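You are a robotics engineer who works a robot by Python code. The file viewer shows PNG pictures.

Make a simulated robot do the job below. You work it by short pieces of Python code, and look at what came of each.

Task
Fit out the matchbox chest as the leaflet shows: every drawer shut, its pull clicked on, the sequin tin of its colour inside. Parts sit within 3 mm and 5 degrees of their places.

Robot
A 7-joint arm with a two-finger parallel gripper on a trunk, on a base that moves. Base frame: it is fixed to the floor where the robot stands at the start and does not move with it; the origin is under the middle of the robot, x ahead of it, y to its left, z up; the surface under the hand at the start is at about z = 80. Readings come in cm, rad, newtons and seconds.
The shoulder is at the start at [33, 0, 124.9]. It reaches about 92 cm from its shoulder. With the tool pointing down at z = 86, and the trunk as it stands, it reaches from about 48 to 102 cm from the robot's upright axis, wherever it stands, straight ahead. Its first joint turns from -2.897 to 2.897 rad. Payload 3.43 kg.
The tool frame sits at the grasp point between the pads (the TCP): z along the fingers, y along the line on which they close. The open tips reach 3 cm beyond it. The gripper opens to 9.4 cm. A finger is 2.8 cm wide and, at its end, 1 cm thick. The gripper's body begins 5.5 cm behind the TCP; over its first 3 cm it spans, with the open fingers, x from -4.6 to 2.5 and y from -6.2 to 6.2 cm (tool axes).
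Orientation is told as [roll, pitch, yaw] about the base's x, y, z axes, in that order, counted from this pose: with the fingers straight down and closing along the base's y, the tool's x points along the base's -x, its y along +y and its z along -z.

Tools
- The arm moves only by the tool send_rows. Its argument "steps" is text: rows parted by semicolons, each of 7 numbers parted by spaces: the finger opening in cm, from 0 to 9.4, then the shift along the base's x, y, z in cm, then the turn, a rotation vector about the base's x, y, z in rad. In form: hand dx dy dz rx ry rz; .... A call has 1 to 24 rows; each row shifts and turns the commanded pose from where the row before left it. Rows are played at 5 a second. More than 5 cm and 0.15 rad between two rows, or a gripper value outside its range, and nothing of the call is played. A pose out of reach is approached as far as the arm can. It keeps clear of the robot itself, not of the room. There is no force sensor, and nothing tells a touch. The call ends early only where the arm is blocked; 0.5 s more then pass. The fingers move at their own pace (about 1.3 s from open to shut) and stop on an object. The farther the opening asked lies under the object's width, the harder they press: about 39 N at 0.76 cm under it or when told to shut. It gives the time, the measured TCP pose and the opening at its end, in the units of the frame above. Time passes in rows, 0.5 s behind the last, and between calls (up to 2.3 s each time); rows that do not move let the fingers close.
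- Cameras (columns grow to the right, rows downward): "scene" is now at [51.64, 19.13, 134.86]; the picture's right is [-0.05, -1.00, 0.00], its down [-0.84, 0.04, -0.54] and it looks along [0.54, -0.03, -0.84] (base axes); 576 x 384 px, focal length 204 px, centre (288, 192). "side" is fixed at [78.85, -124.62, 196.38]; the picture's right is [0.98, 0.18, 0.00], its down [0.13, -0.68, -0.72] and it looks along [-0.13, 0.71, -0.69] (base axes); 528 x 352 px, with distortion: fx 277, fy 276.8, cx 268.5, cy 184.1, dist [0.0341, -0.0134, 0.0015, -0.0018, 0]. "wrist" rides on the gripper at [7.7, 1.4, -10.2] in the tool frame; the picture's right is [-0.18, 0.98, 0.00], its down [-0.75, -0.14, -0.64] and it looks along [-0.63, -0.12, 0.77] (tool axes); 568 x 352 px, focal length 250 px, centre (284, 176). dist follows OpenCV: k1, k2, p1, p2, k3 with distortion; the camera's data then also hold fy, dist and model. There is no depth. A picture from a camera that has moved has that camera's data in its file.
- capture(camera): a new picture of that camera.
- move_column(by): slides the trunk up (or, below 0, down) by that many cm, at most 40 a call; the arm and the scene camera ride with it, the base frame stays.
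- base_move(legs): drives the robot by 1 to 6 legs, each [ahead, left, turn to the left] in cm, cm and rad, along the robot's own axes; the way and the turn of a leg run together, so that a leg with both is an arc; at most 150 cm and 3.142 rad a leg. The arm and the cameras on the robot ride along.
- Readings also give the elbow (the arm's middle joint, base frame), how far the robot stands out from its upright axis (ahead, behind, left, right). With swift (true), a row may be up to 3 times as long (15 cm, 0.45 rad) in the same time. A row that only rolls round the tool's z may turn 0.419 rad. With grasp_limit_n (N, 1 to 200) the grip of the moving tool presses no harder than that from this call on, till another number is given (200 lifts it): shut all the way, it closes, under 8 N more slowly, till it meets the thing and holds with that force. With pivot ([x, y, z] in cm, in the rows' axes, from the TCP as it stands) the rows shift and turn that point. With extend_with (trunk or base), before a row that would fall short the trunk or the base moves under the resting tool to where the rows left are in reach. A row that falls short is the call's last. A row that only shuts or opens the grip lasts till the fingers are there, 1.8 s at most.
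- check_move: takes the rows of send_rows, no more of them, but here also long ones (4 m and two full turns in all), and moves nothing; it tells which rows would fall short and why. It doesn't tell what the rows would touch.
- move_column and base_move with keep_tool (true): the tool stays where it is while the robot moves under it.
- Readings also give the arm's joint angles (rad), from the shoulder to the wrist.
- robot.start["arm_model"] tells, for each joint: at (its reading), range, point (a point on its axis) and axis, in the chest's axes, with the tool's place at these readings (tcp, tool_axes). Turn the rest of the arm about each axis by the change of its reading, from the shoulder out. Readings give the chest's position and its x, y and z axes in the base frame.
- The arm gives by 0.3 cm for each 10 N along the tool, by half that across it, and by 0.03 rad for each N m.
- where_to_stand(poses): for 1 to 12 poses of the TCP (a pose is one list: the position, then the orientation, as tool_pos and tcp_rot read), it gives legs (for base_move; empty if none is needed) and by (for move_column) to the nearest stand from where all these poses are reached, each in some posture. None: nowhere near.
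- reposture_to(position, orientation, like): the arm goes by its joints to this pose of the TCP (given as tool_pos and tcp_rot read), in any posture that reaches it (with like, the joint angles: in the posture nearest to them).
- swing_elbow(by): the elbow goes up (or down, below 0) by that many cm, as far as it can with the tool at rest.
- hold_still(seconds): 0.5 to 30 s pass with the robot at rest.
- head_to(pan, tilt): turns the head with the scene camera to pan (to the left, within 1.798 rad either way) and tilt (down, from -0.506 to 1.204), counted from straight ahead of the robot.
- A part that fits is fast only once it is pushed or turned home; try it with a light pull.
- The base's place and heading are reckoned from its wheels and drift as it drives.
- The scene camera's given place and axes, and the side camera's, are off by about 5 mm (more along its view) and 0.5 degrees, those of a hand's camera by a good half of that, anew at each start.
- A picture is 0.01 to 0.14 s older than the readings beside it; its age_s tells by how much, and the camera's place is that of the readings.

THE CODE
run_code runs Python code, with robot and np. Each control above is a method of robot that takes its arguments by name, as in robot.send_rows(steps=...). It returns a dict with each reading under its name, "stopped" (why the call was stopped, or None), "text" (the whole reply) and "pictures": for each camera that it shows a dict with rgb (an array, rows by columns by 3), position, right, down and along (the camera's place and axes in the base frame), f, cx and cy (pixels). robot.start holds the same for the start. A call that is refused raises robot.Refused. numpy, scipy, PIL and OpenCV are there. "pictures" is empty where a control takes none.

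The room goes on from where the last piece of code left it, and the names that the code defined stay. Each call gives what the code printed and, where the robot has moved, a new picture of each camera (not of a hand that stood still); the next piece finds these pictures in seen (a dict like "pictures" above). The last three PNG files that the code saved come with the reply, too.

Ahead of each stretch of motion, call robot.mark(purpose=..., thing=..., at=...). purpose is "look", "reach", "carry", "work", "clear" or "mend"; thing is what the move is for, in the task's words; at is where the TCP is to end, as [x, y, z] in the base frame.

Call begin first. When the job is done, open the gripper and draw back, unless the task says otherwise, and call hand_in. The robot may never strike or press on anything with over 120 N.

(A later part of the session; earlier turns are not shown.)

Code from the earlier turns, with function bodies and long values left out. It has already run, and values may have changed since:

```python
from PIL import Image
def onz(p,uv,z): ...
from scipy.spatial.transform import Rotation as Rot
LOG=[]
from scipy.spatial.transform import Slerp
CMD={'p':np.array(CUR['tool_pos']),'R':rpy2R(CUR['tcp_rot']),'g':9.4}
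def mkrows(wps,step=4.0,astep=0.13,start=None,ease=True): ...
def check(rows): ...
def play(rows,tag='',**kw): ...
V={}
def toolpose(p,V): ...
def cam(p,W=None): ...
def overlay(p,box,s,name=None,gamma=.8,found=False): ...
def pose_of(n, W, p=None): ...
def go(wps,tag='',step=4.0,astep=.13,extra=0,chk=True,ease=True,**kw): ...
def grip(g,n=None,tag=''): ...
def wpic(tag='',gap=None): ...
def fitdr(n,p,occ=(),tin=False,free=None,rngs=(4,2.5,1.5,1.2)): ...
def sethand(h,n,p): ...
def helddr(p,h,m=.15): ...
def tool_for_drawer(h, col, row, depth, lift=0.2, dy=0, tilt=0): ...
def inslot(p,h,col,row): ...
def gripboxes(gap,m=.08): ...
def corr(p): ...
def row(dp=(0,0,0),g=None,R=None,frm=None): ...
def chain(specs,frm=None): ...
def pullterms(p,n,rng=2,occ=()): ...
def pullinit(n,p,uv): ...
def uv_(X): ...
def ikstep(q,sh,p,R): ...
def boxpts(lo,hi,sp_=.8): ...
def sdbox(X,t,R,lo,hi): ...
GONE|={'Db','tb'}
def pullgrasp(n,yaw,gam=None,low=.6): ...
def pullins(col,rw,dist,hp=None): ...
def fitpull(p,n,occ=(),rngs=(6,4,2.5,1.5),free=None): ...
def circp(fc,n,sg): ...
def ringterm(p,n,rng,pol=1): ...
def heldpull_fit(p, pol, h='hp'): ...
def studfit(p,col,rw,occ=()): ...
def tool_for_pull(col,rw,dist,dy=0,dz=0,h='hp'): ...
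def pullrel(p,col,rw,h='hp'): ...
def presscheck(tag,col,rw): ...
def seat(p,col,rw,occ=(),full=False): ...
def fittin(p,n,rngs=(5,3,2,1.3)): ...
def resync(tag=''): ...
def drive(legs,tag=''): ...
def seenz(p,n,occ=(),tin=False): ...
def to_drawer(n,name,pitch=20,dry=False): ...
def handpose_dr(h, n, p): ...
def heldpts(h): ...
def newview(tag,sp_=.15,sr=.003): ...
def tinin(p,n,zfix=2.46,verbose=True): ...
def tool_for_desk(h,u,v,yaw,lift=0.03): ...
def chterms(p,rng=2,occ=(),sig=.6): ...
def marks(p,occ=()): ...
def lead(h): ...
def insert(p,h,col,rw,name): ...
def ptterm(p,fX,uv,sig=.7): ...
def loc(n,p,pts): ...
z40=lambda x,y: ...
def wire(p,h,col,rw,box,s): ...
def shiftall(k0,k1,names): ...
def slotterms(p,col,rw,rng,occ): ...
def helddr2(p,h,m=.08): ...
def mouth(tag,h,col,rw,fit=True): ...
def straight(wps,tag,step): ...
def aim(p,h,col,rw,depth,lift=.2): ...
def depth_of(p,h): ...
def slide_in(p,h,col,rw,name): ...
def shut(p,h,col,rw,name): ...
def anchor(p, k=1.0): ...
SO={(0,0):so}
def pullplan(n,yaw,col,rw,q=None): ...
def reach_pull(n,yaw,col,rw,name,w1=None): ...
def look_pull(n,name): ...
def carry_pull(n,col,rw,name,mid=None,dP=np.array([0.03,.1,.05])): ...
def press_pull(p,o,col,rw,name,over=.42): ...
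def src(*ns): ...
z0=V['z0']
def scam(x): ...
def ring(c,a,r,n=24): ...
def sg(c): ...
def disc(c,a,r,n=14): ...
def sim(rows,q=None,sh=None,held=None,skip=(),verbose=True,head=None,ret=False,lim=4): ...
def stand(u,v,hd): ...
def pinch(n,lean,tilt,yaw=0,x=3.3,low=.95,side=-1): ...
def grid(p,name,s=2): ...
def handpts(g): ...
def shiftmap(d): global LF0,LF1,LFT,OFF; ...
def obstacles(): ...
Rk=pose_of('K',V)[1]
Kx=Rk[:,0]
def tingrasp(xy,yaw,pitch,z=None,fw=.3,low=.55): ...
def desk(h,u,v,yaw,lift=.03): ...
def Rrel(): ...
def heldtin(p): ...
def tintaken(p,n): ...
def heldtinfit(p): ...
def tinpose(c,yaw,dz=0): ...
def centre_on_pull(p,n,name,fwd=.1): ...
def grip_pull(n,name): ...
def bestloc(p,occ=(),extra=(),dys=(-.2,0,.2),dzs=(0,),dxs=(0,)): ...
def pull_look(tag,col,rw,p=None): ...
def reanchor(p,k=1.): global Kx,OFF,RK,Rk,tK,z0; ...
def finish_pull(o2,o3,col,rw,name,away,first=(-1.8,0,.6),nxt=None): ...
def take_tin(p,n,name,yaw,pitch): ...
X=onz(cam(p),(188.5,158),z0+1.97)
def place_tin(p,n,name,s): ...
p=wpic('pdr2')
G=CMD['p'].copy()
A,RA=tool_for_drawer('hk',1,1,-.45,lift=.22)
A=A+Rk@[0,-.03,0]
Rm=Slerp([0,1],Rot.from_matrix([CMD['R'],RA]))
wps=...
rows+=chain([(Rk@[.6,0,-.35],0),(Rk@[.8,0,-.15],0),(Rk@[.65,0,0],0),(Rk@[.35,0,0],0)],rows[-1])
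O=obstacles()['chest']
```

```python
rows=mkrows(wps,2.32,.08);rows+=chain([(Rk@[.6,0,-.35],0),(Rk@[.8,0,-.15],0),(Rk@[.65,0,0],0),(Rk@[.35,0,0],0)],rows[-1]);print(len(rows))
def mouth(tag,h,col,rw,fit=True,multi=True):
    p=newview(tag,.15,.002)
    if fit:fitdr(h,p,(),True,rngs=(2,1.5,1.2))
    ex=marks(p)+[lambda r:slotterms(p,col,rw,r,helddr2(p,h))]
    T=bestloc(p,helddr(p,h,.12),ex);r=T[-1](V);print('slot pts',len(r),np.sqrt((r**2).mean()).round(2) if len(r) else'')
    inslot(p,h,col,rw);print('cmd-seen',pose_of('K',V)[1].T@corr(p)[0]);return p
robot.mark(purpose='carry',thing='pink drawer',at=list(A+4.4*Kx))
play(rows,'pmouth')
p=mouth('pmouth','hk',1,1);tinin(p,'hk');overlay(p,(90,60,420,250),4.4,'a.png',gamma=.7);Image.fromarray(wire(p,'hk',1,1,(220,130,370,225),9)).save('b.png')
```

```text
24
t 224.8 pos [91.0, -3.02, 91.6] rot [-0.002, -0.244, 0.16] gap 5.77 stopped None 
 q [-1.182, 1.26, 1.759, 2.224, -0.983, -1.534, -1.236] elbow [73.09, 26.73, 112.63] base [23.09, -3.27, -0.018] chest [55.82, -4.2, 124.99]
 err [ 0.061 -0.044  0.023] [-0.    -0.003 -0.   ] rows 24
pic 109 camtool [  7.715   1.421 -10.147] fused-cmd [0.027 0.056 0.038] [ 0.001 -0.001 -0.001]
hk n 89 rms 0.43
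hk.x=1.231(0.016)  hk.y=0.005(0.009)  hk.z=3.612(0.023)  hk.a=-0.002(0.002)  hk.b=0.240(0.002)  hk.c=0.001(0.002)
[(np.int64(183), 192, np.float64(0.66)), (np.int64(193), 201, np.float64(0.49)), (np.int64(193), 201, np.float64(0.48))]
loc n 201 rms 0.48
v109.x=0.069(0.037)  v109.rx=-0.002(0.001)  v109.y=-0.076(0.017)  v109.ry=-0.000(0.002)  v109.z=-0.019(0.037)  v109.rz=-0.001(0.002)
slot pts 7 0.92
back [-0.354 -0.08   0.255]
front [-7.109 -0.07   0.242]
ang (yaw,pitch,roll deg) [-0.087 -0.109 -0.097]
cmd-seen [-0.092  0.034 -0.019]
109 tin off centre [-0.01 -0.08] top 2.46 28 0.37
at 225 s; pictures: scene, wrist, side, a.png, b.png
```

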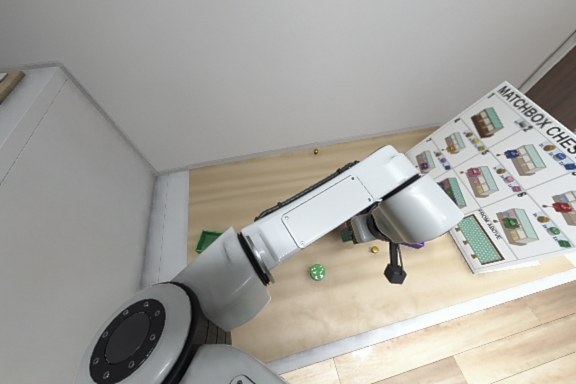

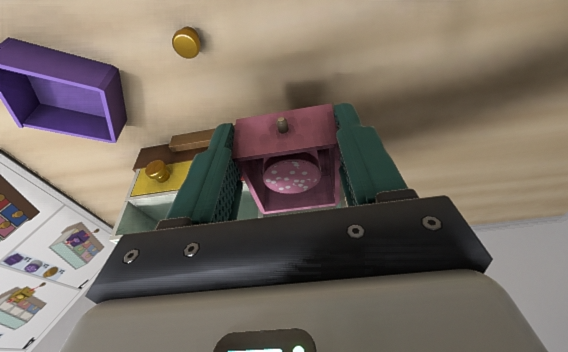

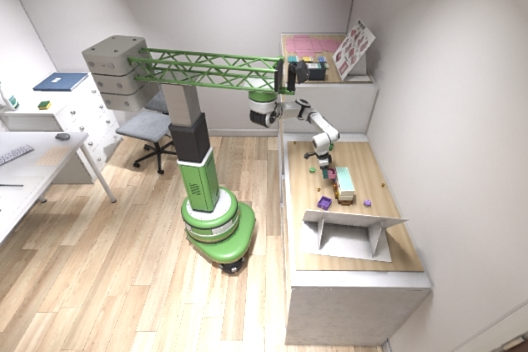

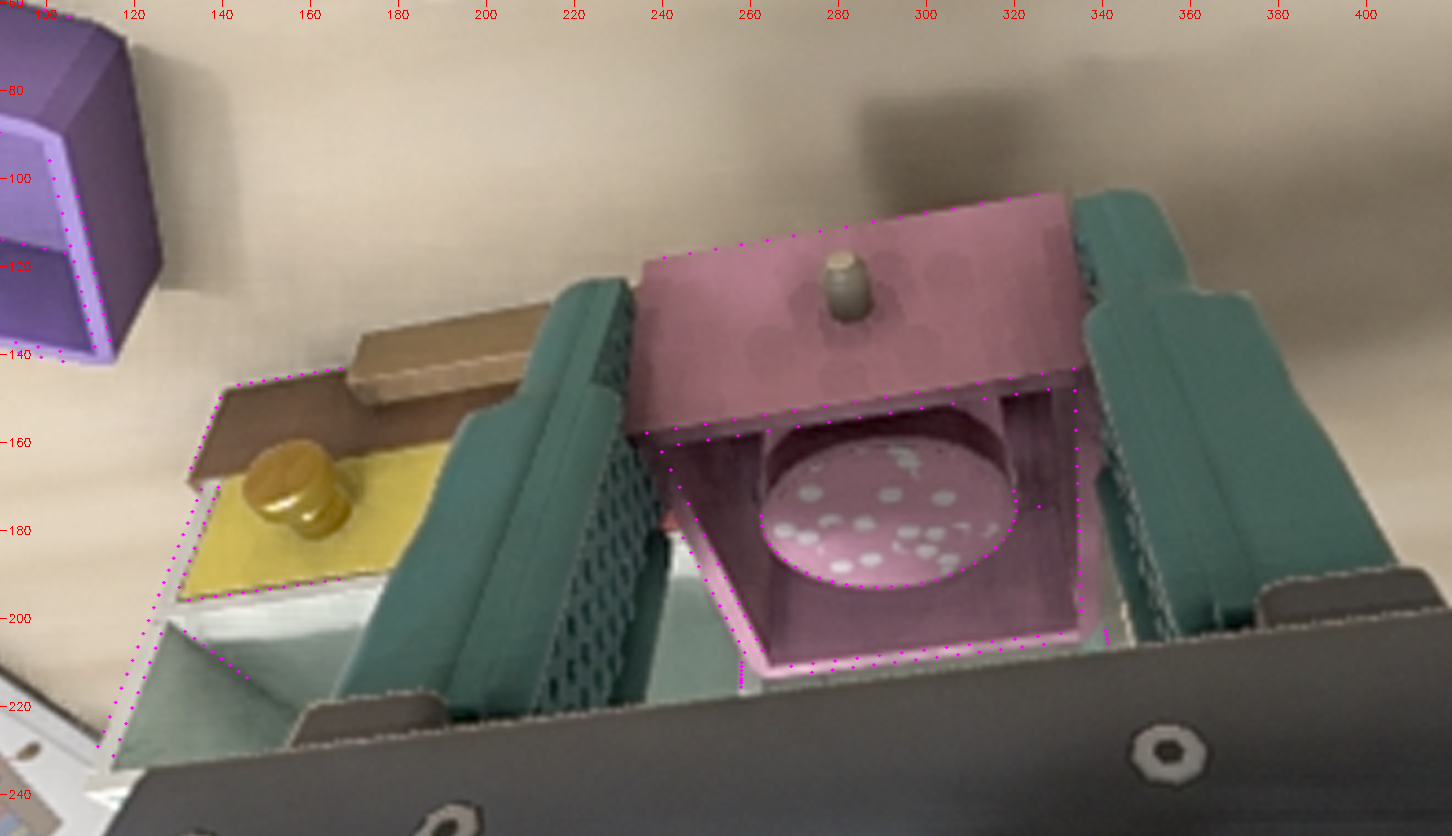

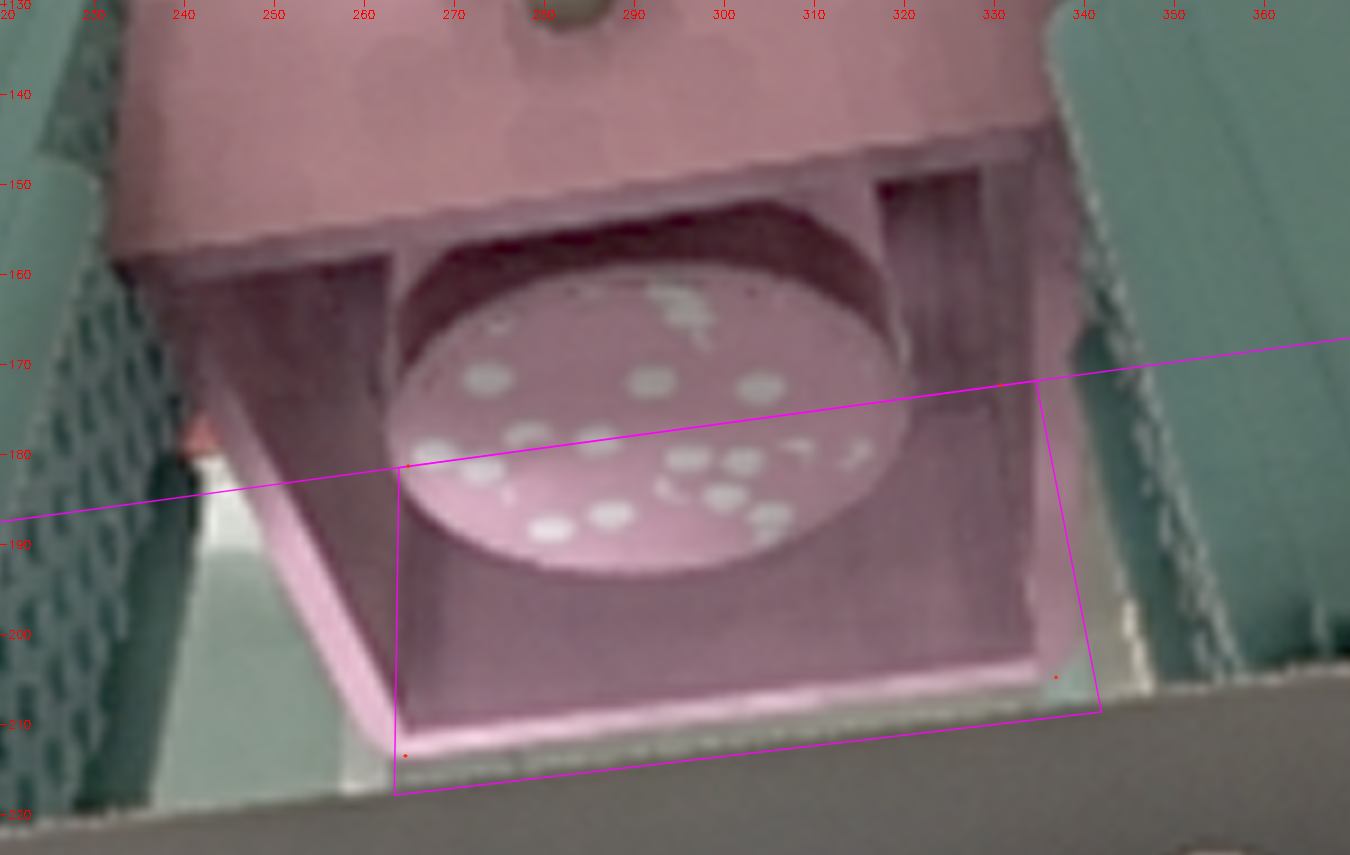

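```python
seat(p,-1,0);seat(p,-1,0,full=True)
straight([aim(p,'hk',1,1,-.12,.21)],'pmouth2',.5)
p=mouth('pmouth2','hk',1,1,fit=False);Image.fromarray(wire(p,'hk',1,1,(220,130,370,225),9)).save('b.png')
```

```text
pull foot vs seat [ 0.064 -0.07   0.   ] 45 0.59
pull foot vs seat [ 0.103 -0.093  0.   ] 51 0.63
t 225.3 pos [91.27, -2.99, 91.49] rot [-0.002, -0.244, 0.16] gap 5.77 stopped None 
 q [-1.182, 1.258, 1.758, 2.217, -0.984, -1.529, -1.229] elbow [73.09, 26.73, 112.63] base [23.09, -3.27, -0.018] chest [55.82, -4.2, 124.99]
 err [ 0.103 -0.115 -0.054] [-0.002 -0.005 -0.002] rows 1
pic 110 camtool [  7.628   1.601 -10.167] fused-cmd [0.052 0.051 0.006] [-0.001 -0.003 -0.002]
[(np.int64(193), 199, np.float64(0.53)), (np.int64(194), 203, np.float64(0.58)), (np.int64(192), 201, np.float64(0.56))]
loc n 203 rms 0.59
v110.x=0.016(0.034)  v110.rx=-0.003(0.001)  v110.y=-0.031(0.014)  v110.ry=-0.000(0.002)  v110.z=-0.012(0.036)  v110.rz=-0.001(0.002)
slot pts 16 1.19
back [-0.134  0.028  0.197]
front [-6.889  0.035  0.184]
ang (yaw,pitch,roll deg) [-0.057 -0.115 -0.129]
cmd-seen [-0.071 -0.009  0.006]
at 225 s; pictures: scene, wrist, side, b.png
```

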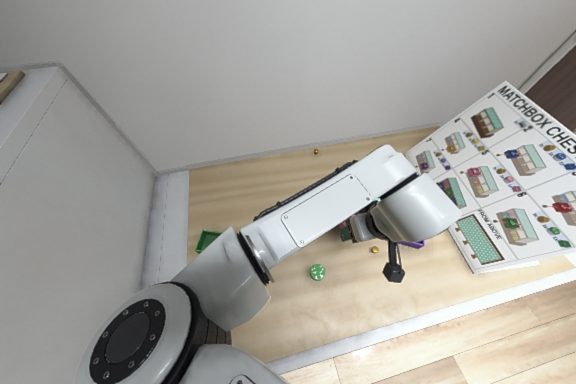

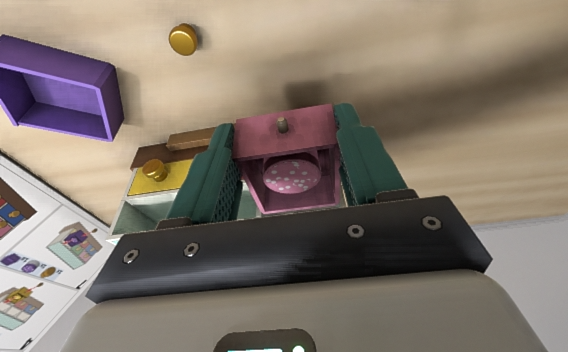

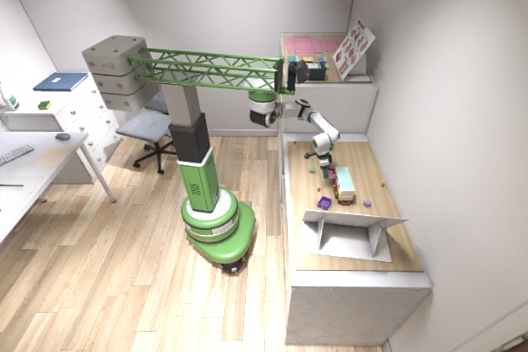

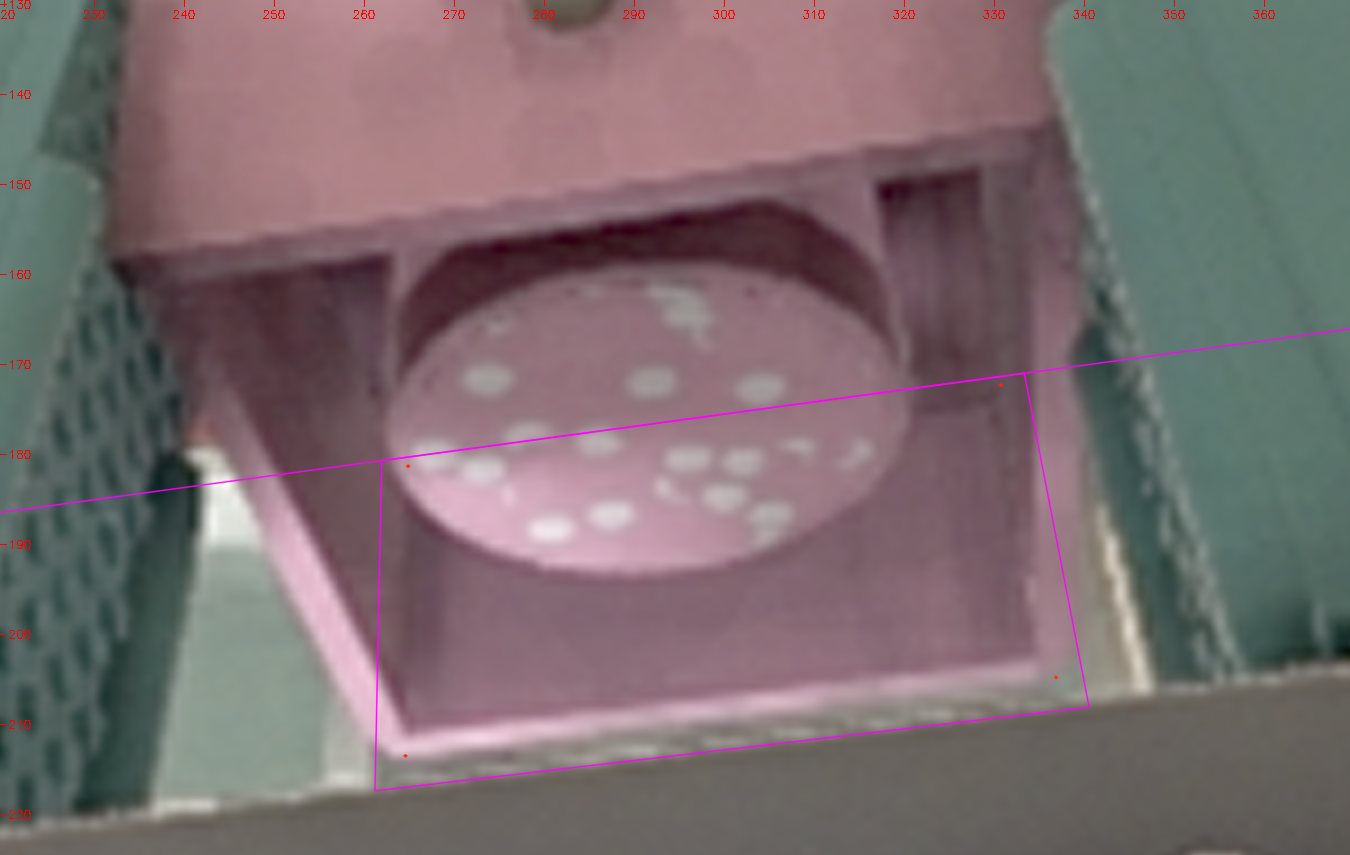

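```python
robot.mark(purpose='work',thing='pink drawer',at=list(CMD['p']+4.2*Kx))
play(chain([(Rk@[.25,-.04,0],0),(Rk@[.3,0,0],0)]),'pmouth3')
p=mouth('pmouth3','hk',1,1,fit=False);Image.fromarray(wire(p,'hk',1,1,(220,130,370,225),9)).save('b.png')
```

```text
t 226.1 pos [91.8, -2.85, 91.62] rot [-0.002, -0.244, 0.16] gap 5.77 stopped None 
 q [-1.173, 1.258, 1.752, 2.199, -0.986, -1.527, -1.218] elbow [73.37, 26.63, 112.8] base [23.09, -3.27, -0.018] chest [55.82, -4.2, 124.99]
 err [ 0.084 -0.021  0.076] [-0.002 -0.005 -0.002] rows 2
pic 111 camtool [  7.722   1.326 -10.015] fused-cmd [0.046 0.031 0.024] [-0.001 -0.003 -0.002]
[(np.int64(243), 265, np.float64(0.58)), (np.int64(243), 265, np.float64(0.58)), (np.int64(247), 266, np.float64(0.62))]
loc n 265 rms 0.59
v111.x=0.090(0.036)  v111.rx=0.003(0.001)  v111.y=-0.057(0.015)  v111.ry=0.003(0.001)  v111.z=0.056(0.019)  v111.rz=-0.003(0.002)
slot pts 77 0.63
back [ 0.467 -0.064  0.269]
front [-6.288 -0.039  0.271]
ang (yaw,pitch,roll deg) [-0.207  0.012  0.181]
cmd-seen [-0.13   0.046 -0.08 ]
at 226 s; pictures: scene, wrist, side, b.png
```

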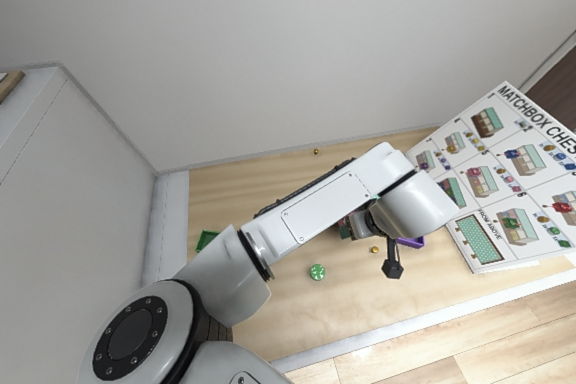

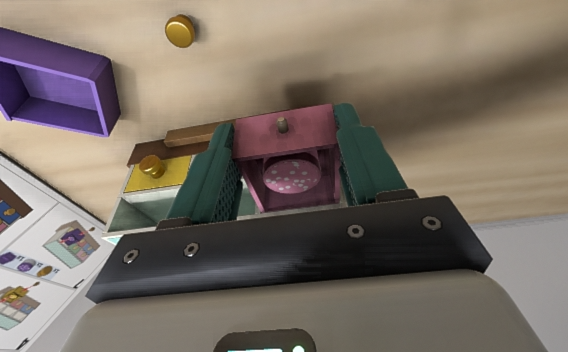

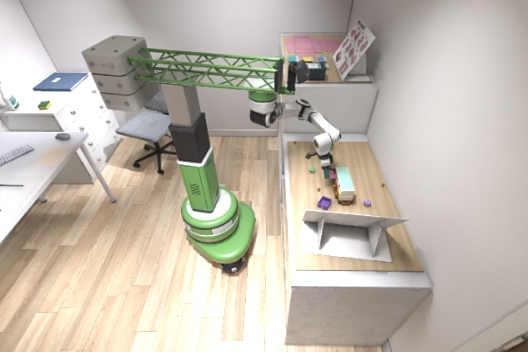

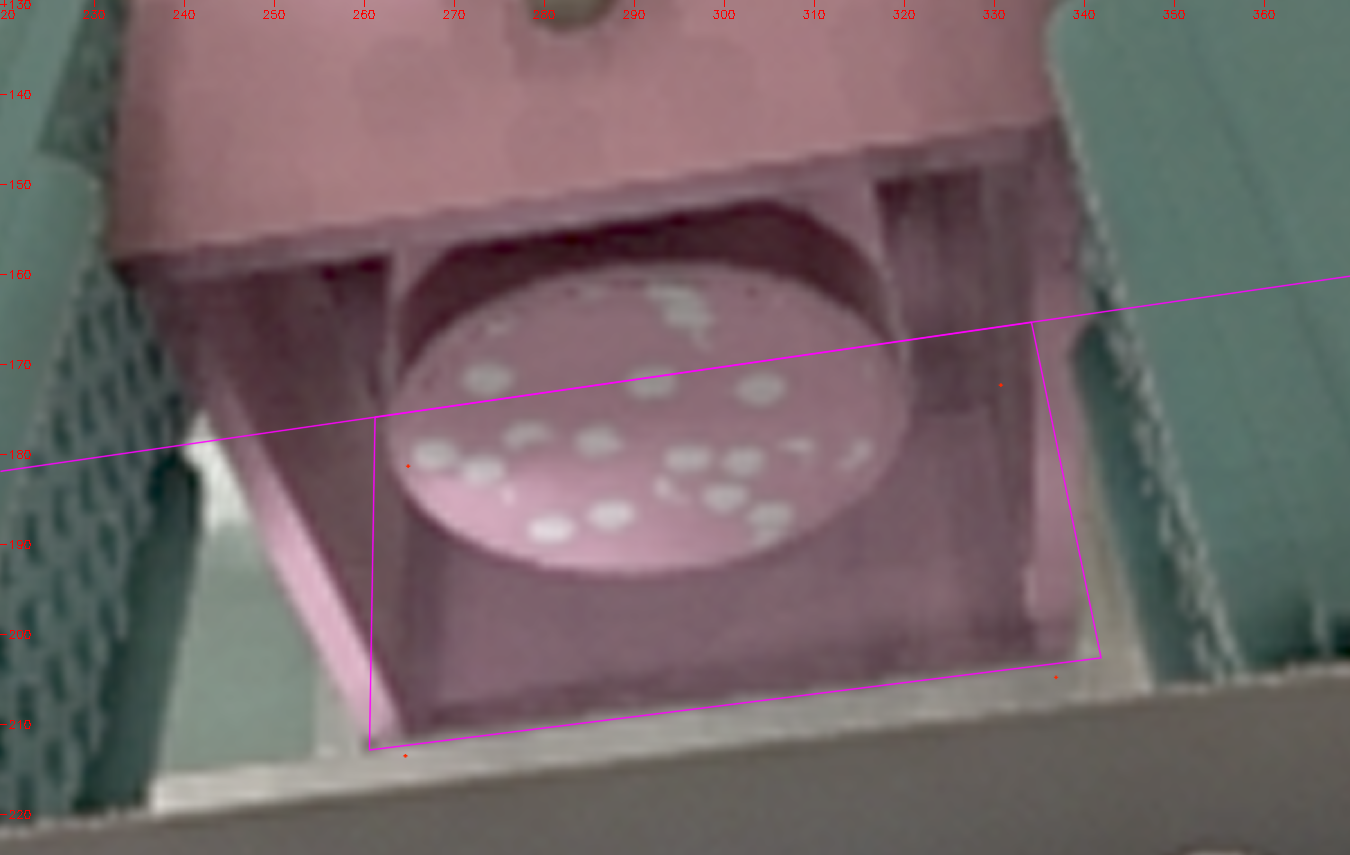

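```python
p=slide_in(p,'hk',1,1,'pink');tinin(p,'hk')
p,so=shut(p,'hk',1,1,'pink');SO[(1,1)]=so;print(so)
```

```text
t 227.5 pos [95.39, -2.36, 91.47] rot [-0.002, -0.242, 0.16] gap 5.77 stopped None 
 q [-1.133, 1.272, 1.721, 2.086, -1.019, -1.491, -1.15] elbow [74.48, 25.94, 113.35] base [23.09, -3.27, -0.018] chest [55.81, -4.17, 124.87]
 err [ 0.14  -0.091 -0.004] [-0.002 -0.003 -0.002] rows 6
pic 112 camtool [  7.843   1.47  -10.169] fused-cmd [0.026 0.047 0.011] [-0.001 -0.002 -0.002]
loc n 199 rms 0.6
v112.x=0.072(0.028)  v112.rx=0.000(0.001)  v112.y=-0.054(0.016)  v112.ry=0.000(0.001)  v112.z=0.027(0.026)  v112.rz=-0.004(0.001)
back [ 4.015 -0.046  0.165]
front [-2.741 -0.022  0.158]
ang (yaw,pitch,roll deg) [-0.198 -0.056  0.072]
cmd-seen [-0.095  0.022 -0.038]
112 tin off centre [-0.47  0.01] top 2.46 16 0.97
t 233.6 pos [95.62, -2.28, 91.54] rot [-0.001, -0.239, 0.159] gap 3.29 stopped None 
 q [-1.127, 1.271, 1.714, 2.073, -1.023, -1.491, -1.143] elbow [74.75, 26.02, 113.27] base [23.09, -3.27, -0.018] chest [55.8, -4.17, 124.85]
 err [ 0.043 -0.063  0.066] [-0.002  0.    -0.003] rows 12
pic 113 camtool [ 7.833  1.334 -9.938] fused-cmd [0.012 0.028 0.005] [-0.001  0.001 -0.001]
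loc n 237 rms 0.55
v113.x=0.072(0.016)  v113.rx=0.001(0.001)  v113.y=-0.060(0.012)  v113.ry=0.001(0.001)  v113.z=0.100(0.014)  v113.rz=-0.004(0.001)
drawer front vs slot [ 0.095 -0.052  0.001] 29
[ 0.095 -0.052  0.001]
at 234 s; pictures: scene, wrist, side, b.png, a.png
```

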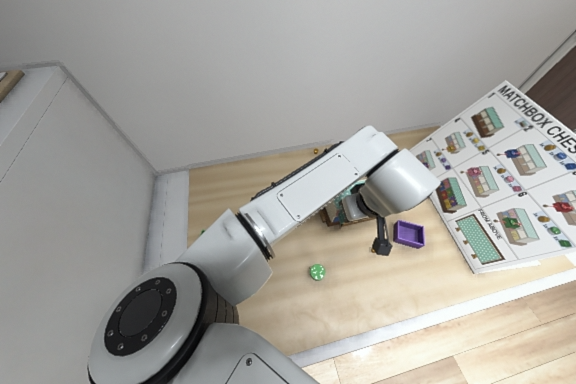

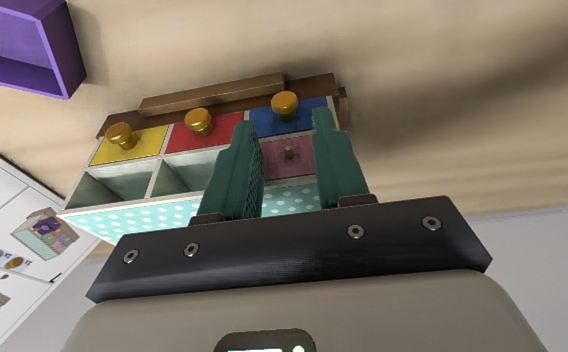

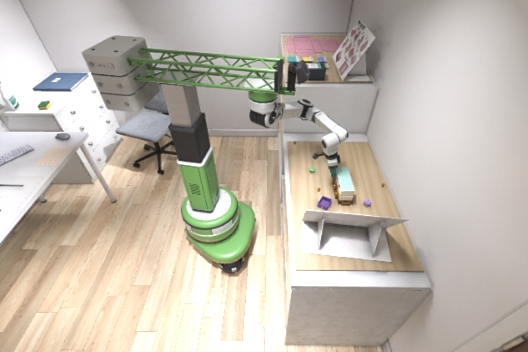

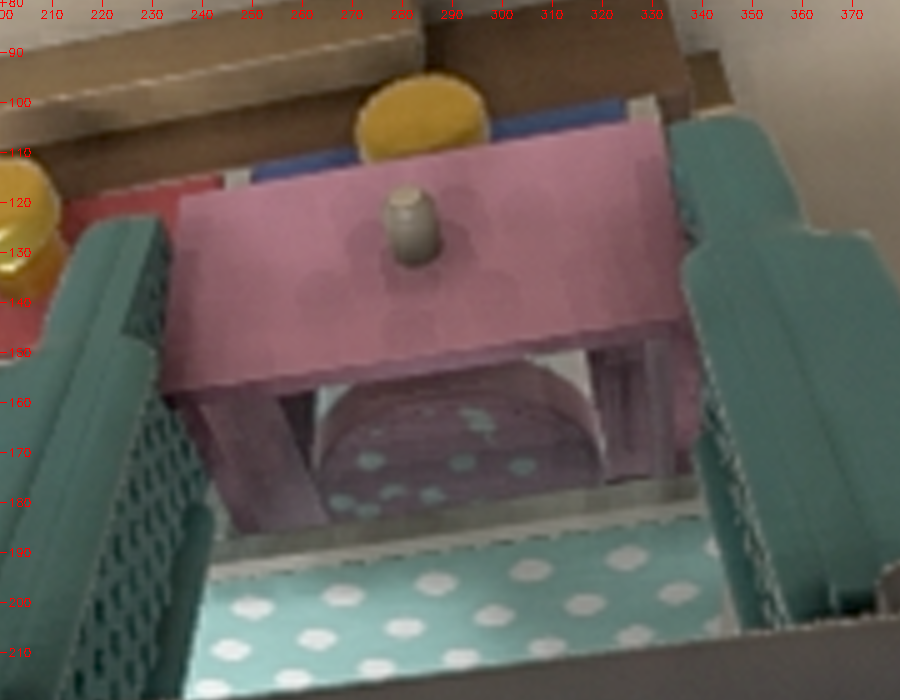

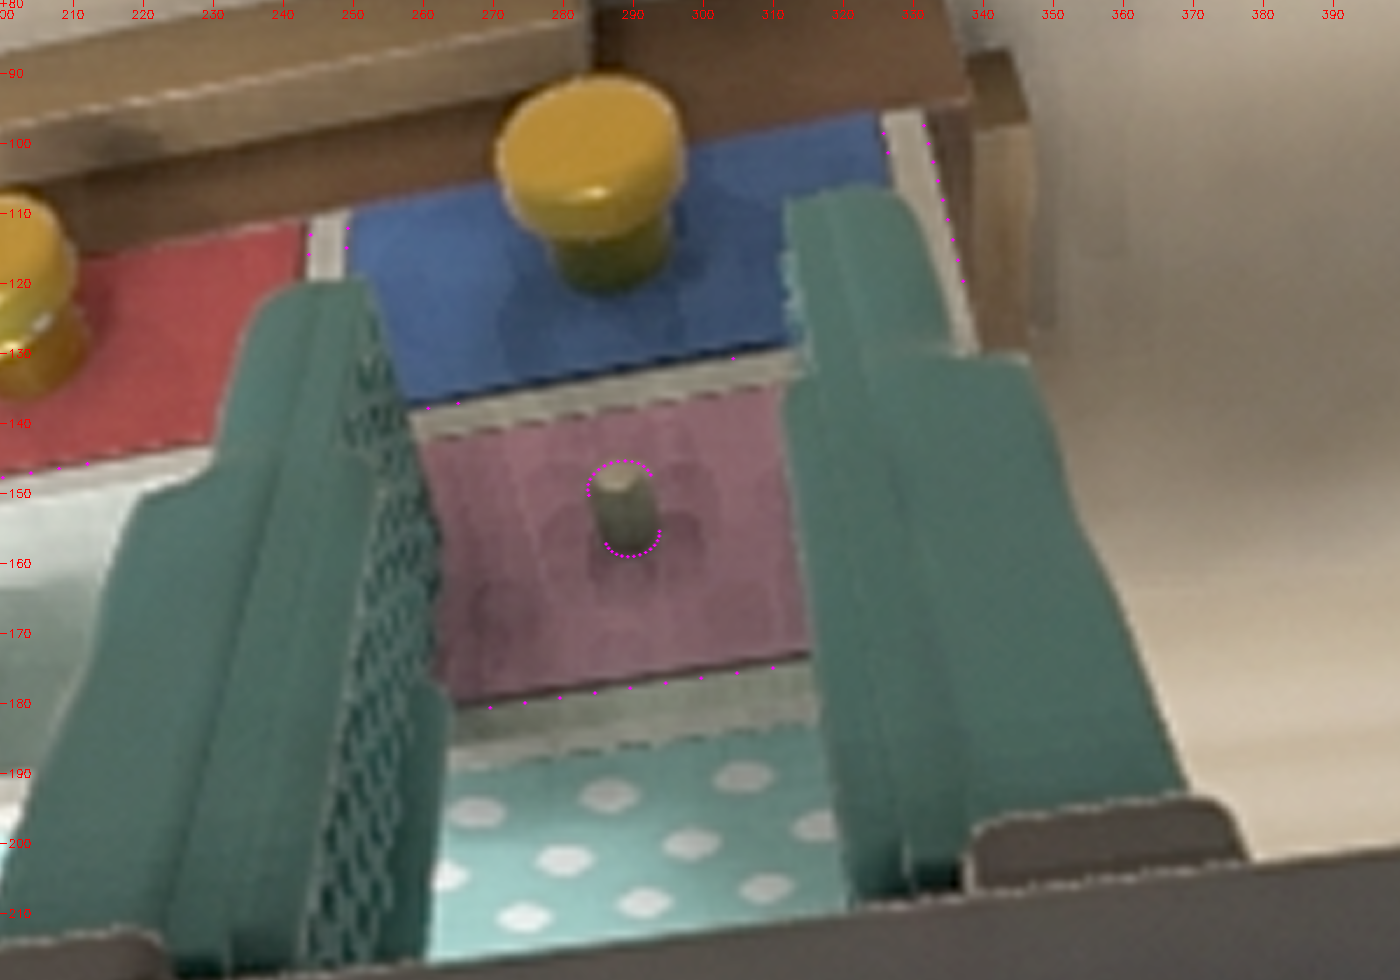

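```python
reanchor(p,.7)
c=cam(LOG[109]);X=onz(c,(185.8,41.5),z0+1.54);print(X,V['PD.x'],V['PD.y']);
for n,yaw in[('PD',90),('PD',100),('PD',115),('PD',-60),('PD',-75),('PD',-90)]:
    print('==',n,yaw);pullplan(n,yaw,1,1)
```

```text
K.x=98.678(0.011)  K.y=-8.067(0.011)  K.a=0.160(0.002)
z0=80.848(0.048)
[88.971 -9.244 82.388] 89.24233992570493 -9.274465494754743
== PD 90
ik err 0.0000 q end [-1.6   0.68  1.8   1.83 -1.41 -1.4  -1.83] min margin [1.26 0.88 0.77 0.38 1.43 0.43 1.11] elbow [59. 18. 95.]
   fingers/desk 0.5@15, body/pull10 0.9@15, body/chest 1.9@12, fingers/chest 2.3@0, fingers/pull10 3.2@15, body/plinth 3.4@15, fingers/pull00 3.9@13, wrist/chest 3.9@15 | rows 16
ik err 0.0000 q end [-1.2   1.27  2.06  2.5  -0.22 -1.53 -1.57] min margin [1.28 0.89 0.51 0.07 1.43 0.46 1.1 ] elbow [ 72.  27. 112.]
   body/pull10 1.4@0, body/chest 2.3@1, fingers/desk 2.8@0, fingers/pull10 3.4@17 | rows 18
== PD 100
ik err 0.0000 q end [-1.74  0.64  1.87  1.91 -1.33 -1.34 -1.96] min margin [1.12 0.88 0.7  0.37 1.51 0.43 0.98] elbow [56. 17. 94.]
   fingers/desk 0.5@16, body/pull10 2.2@16, fingers/chest 2.3@0, body/chest 2.8@13, fingers/pull10 3.9@0 | rows 17
ik err 0.0000 q end [-1.2   1.27  2.06  2.5  -0.22 -1.53 -1.58] min margin [1.15 0.89 0.51 0.07 1.52 0.46 0.97] elbow [ 72.  27. 112.]
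   fingers/desk 2.7@0, body/pull10 2.8@0, fingers/pull10 3.4@18, body/chest 3.7@2 | rows 19
== PD 115
ik err 0.0000 q end [-1.94  0.61  2.    2.03 -1.18 -1.23 -2.18] min margin [0.92 0.88 0.56 0.37 1.64 0.44 0.78] elbow [52. 16. 94.]
   fingers/desk 0.4@18, fingers/chest 2.3@0, fingers/pull10 3.9@0 | rows 19
ik err 0.0000 q end [-1.2   1.27  2.06  2.5  -0.22 -1.53 -1.58] min margin [0.95 0.89 0.51 0.06 1.68 0.45 0.77] elbow [ 72.  27. 112.]
   fingers/desk 2.8@0, fingers/pull10 3.4@19 | rows 20
== PD -60
ik err 0.0000 q end [-0.4   1.28  2.    1.49 -1.42 -1.92 -0.17] min margin [1.72 0.79 0.57 0.38 1.38 0.06 1.81] elbow [ 89.   6. 113.]
   body/pull-10 -0.4@14, body/chest -0.0@13, fingers/desk 0.4@14, body/Dvfar 1.2@14, body/Dvback 1.2@14, wrist/chest 1.9@14, fingers/pull-10 2.0@14, fingers/chest 2.3@0, fingers/Dvfar 2.4@14, fingers/Dvback 2.4@14 | rows 15
ik err 0.0000 q end [-1.25  1.22  2.04  2.5  -0.21 -1.53 -1.49] min margin [1.61 0.77 0.53 0.06 1.41 0.06 1.51] elbow [ 70.  27. 110.]
   body/chest 0.2@0, body/pull-10 1.2@0, fingers/desk 2.8@0, wrist/chest 3.2@0, fingers/pull10 3.4@16, body/Dvfar 3.6@0, body/Dvback 3.6@0, fingers/pull-10 3.6@0, fingers/pull00 3.9@0, fingers/chest 4.0@0 | rows 17
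== PD -75
ik err 0.0000 q end [-0.35  1.33  2.05  1.59 -1.33 -1.89 -0.06] min margin [1.72 0.75 0.51 0.38 1.45 0.08 1.81] elbow [ 90.   5. 114.]
   fingers/desk 0.5@16, body/pull-10 1.2@16, body/Dvback 1.2@16, body/Dvfar 1.2@16, body/Dvnear 2.0@16, body/chest 2.1@13, fingers/chest 2.2@0, fingers/Dvback 2.6@16, fingers/Dvfar 2.7@16, body/Dvfront 3.2@16 | rows 17
ik err 0.0000 q end [-1.26  1.2   2.03  2.5  -0.21 -1.53 -1.48] min margin [1.6  0.74 0.53 0.06 1.49 0.08 1.52] elbow [ 69.  27. 110.]
   body/pull-10 1.7@0, fingers/desk 2.8@0, body/chest 2.9@1, fingers/pull10 3.4@17, body/Dvback 3.6@0, body/Dvfar 3.6@0, body/Dvnear 3.9@0 | rows 18
== PD -90
ik err 0.0000 q end [-0.3   1.37  2.11  1.71 -1.24 -1.86  0.03] min margin [1.72 0.71 0.45 0.38 1.52 0.11 1.81] elbow [ 91.   3. 116.]
   fingers/desk 0.5@17, body/Dvfar 1.2@17, body/Dvback 1.3@17, body/Dvnear 2.1@17, fingers/chest 2.3@0, fingers/Dvfar 2.4@17, fingers/Dvback 2.4@17, body/pull-10 3.2@17, body/Dvfront 3.5@17, body/chest 3.7@13 | rows 18
ik err 0.0000 q end [-1.27  1.19  2.03  2.5  -0.21 -1.53 -1.46] min margin [1.59 0.71 0.48 0.06 1.58 0.12 1.54] elbow [ 69.  27. 110.]
   fingers/desk 2.8@0, fingers/pull10 3.4@18, body/Dvfar 3.6@0, body/Dvback 3.6@0, body/pull-10 3.9@0, body/Dvnear 4.0@0 | rows 19
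at 234 s; pictures: none, as the robot has not moved
```

```python
V['PD.x'],V['PD.y']=89.05,-9.25
G,RG=pullgrasp('PD',102,low=.45);Rm=Slerp([0,1],Rot.from_matrix([CMD['R'],RG]))
w1=[(CMD['p']-3.5*Kx+[0,0,.8],Rm(.05).as_matrix(),3.3),(G+[-.3,0,5.5],Rm(.8).as_matrix(),3.3),(G+[0,0,2.2],RG,3.3),(G,RG,3.3)]
q,best,_,_=sim(mkrows(w1,3.5),skip=['PD'],ret=True);assert min(v[0] for k,v in best.items() if k!=('fingers','desk'))>1.2
p=reach_pull('PD',102,1,1,'pink',w1)
p=centre_on_pull(p,'PD','pink');p=grip_pull('PD','pink')
G=CMD['p'].copy();I,RI=tool_for_pull(1,1,1.15,dy=SO[(1,1)][1]);I=I+Rk@[-.03,0,-.02];Rm=Slerp([0,1],Rot.from_matrix([CMD['R'],RI]))
wps=[(G+[0,0,2.5],None,0),((G+I)/2+[0,0,2.5]+0*Kx,Rm(.55).as_matrix(),0),(I+Rk@[-1.3,0,.1],RI,0)]
rows=mkrows(wps,3.5);rows+=chain([(Rk@[.6,0,-.1],0),(Rk@[.45,0,0],0),(Rk@[.25,0,0],0)],rows[-1])
sim([dict(r,gap=1.7) for r in rows]);print(check(rows))
```

```text
ik err 0.0000 q end [-1.77  0.64  1.89  1.93 -1.31 -1.32 -1.99] min margin [1.09 0.91 0.67 0.4  1.54 0.45 0.97] elbow [55. 17. 94.]
   fingers/desk 0.5@16, fingers/chest 2.3@0, body/pull10 2.6@16, fingers/pull10 3.3@0, body/chest 3.6@12 | rows 17
t 237.4 pos [88.99, -8.1, 84.35] rot [0.005, 0.792, 1.786] gap 3.29 stopped None 
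 q [-1.778, 0.641, 1.89, 1.923, -1.318, -1.314, -1.993] elbow [55.16, 17.17, 94.61] base [23.09, -3.27, -0.018] chest [55.8, -4.17, 124.92]
 err [ 0.175  0.043 -0.06 ] [-0.007  0.002  0.002] rows 17
pic 114 camtool [  7.81    1.551 -10.031] fused-cmd [ 0.081  0.042 -0.012] [-0.008  0.004  0.001]
PD 45 0.39 [89.05 -9.25] -> 89.17797310038067 -9.364136057051562
hp.x=-1.618(0.007)  hp.y=-0.031(0.014)  hp.z=3.413(0.008)  hp.a=-1.724(0.000)  hp.b=0.146(0.000)  hp.c=0.782(0.000)
t 238.7 pos [88.92, -8.04, 84.41] rot [0.005, 0.791, 1.785] gap 1.61 stopped None 
 q [-1.78, 0.642, 1.892, 1.925, -1.318, -1.316, -1.995] elbow [55.28, 17.55, 94.42] base [23.09, -3.27, -0.018] chest [55.8, -4.17, 124.92]
 err [0.105 0.103 0.   ] [-0.006  0.002  0.001] rows 1
pic 115 camtool [ 7.835  1.424 -9.975] fused-cmd [0.063 0.064 0.011] [-0.007  0.004  0.001]
21 0.12
hp.x=-1.596(0.007)  hp.y=0.013(0.015)  hp.z=3.437(0.008)  hp.a=-1.724(0.000)  hp.b=0.146(0.000)  hp.c=0.782(0.000)
ik err 0.0002 q end [-1.18  1.28  2.    2.43 -0.28 -1.49 -1.55] min margin [1.12 0.89 0.54 0.1  1.54 0.49 0.96] elbow [ 72.  27. 113.]
   fingers/chest 1.6@20, fingers/pull10 1.8@20, fingers/desk 2.8@0, body/chest 3.2@3, fingers/pull00 3.3@8, body/pull10 3.3@0 | rows 21
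every row is in reach
at 239 s; pictures: scene, wrist, side, a.png, b.png
```

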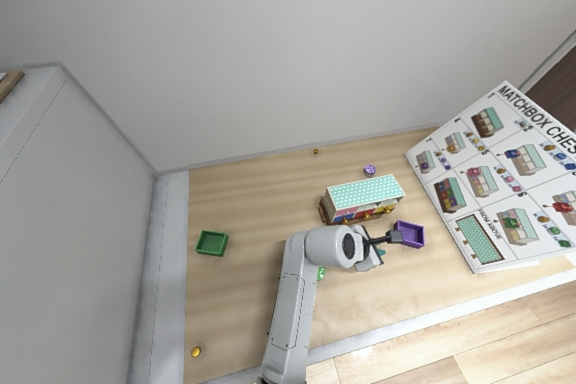

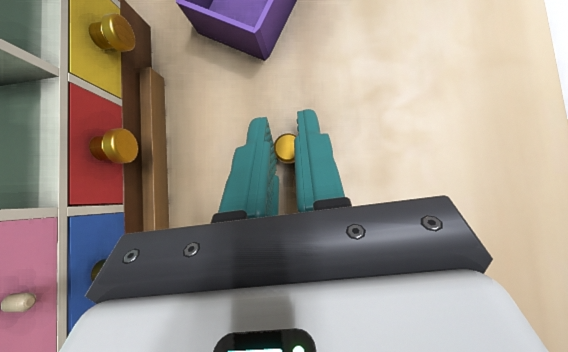

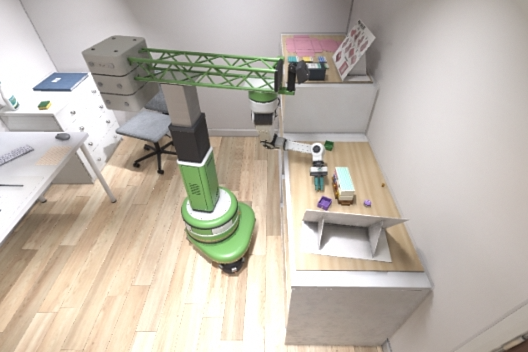

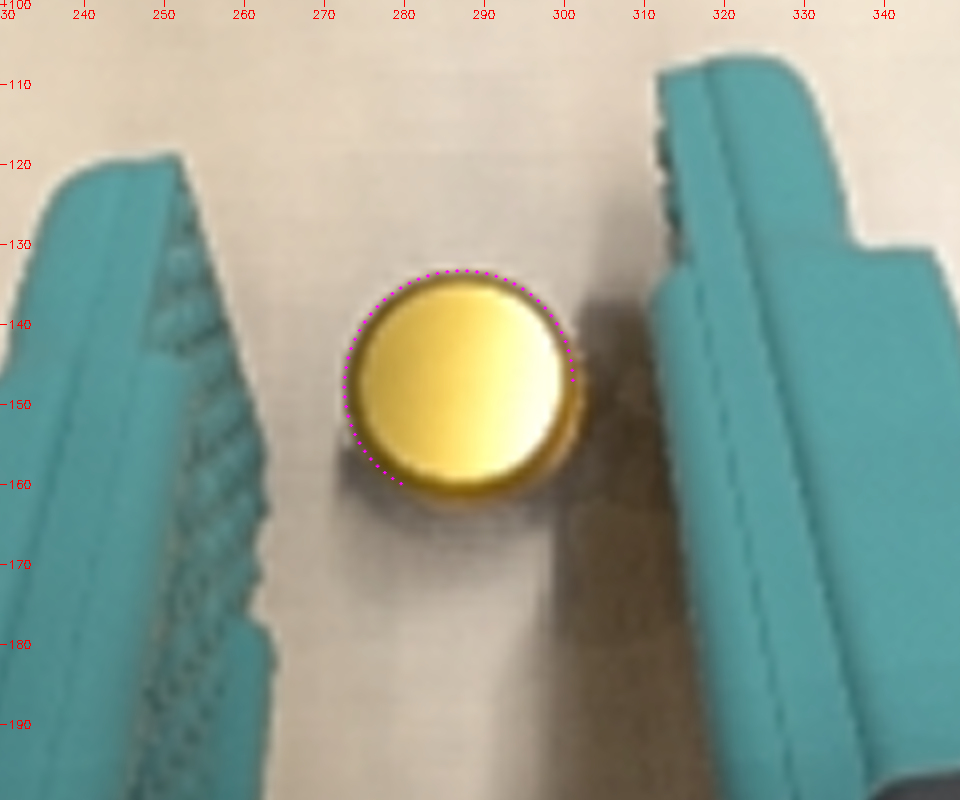

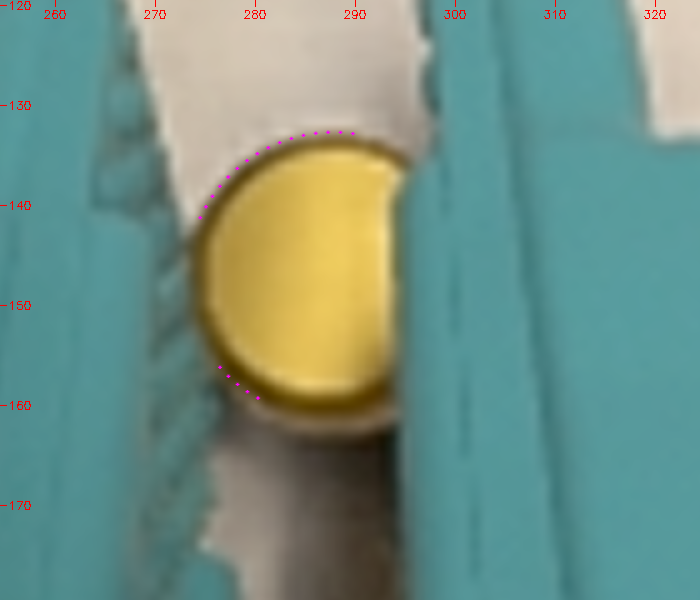

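```python
robot.mark(purpose='carry',thing='pull for the pink drawer',at=list(I+1.2*Kx))
play(rows,'ppull3');p,o=pull_look('ppull3',1,1);print(o);overlay(p,(90,30,380,240),5,'a.png',gamma=.7)
```

```text
t 243.2 pos [93.16, -2.57, 90.38] rot [-0.006, -0.779, 0.165] gap 1.61 stopped None 
 q [-1.189, 1.293, 1.995, 2.438, -0.291, -1.485, -1.555] elbow [72.48, 27.29, 112.84] base [23.09, -3.27, -0.018] chest [55.86, -4.08, 124.53]
 err [ 0.144  0.09  -0.008] [-0.004 -0.001 -0.005] rows 21
pic 116 camtool [  7.79    1.328 -10.229] fused-cmd [ 0.056  0.118 -0.001] [-0.003 -0.    -0.003]
[(np.int64(270), 281, np.float64(0.55)), (np.int64(270), 281, np.float64(0.55)), (np.int64(270), 281, np.float64(0.55))]
loc n 280 rms 0.53
v116.x=-0.092(0.018)  v116.rx=0.000(0.001)  v116.y=-0.025(0.011)  v116.ry=-0.001(0.001)  v116.z=-0.031(0.011)  v116.rz=0.000(0.001)
pull base vs stud foot [-1.2    0.032 -0.051] axis [-1.     0.003 -0.001]
cmd-seen [ 0.021 -0.098  0.033]
[-1.2    0.084 -0.051]
at 243 s; pictures: scene, wrist, side, a.png
```

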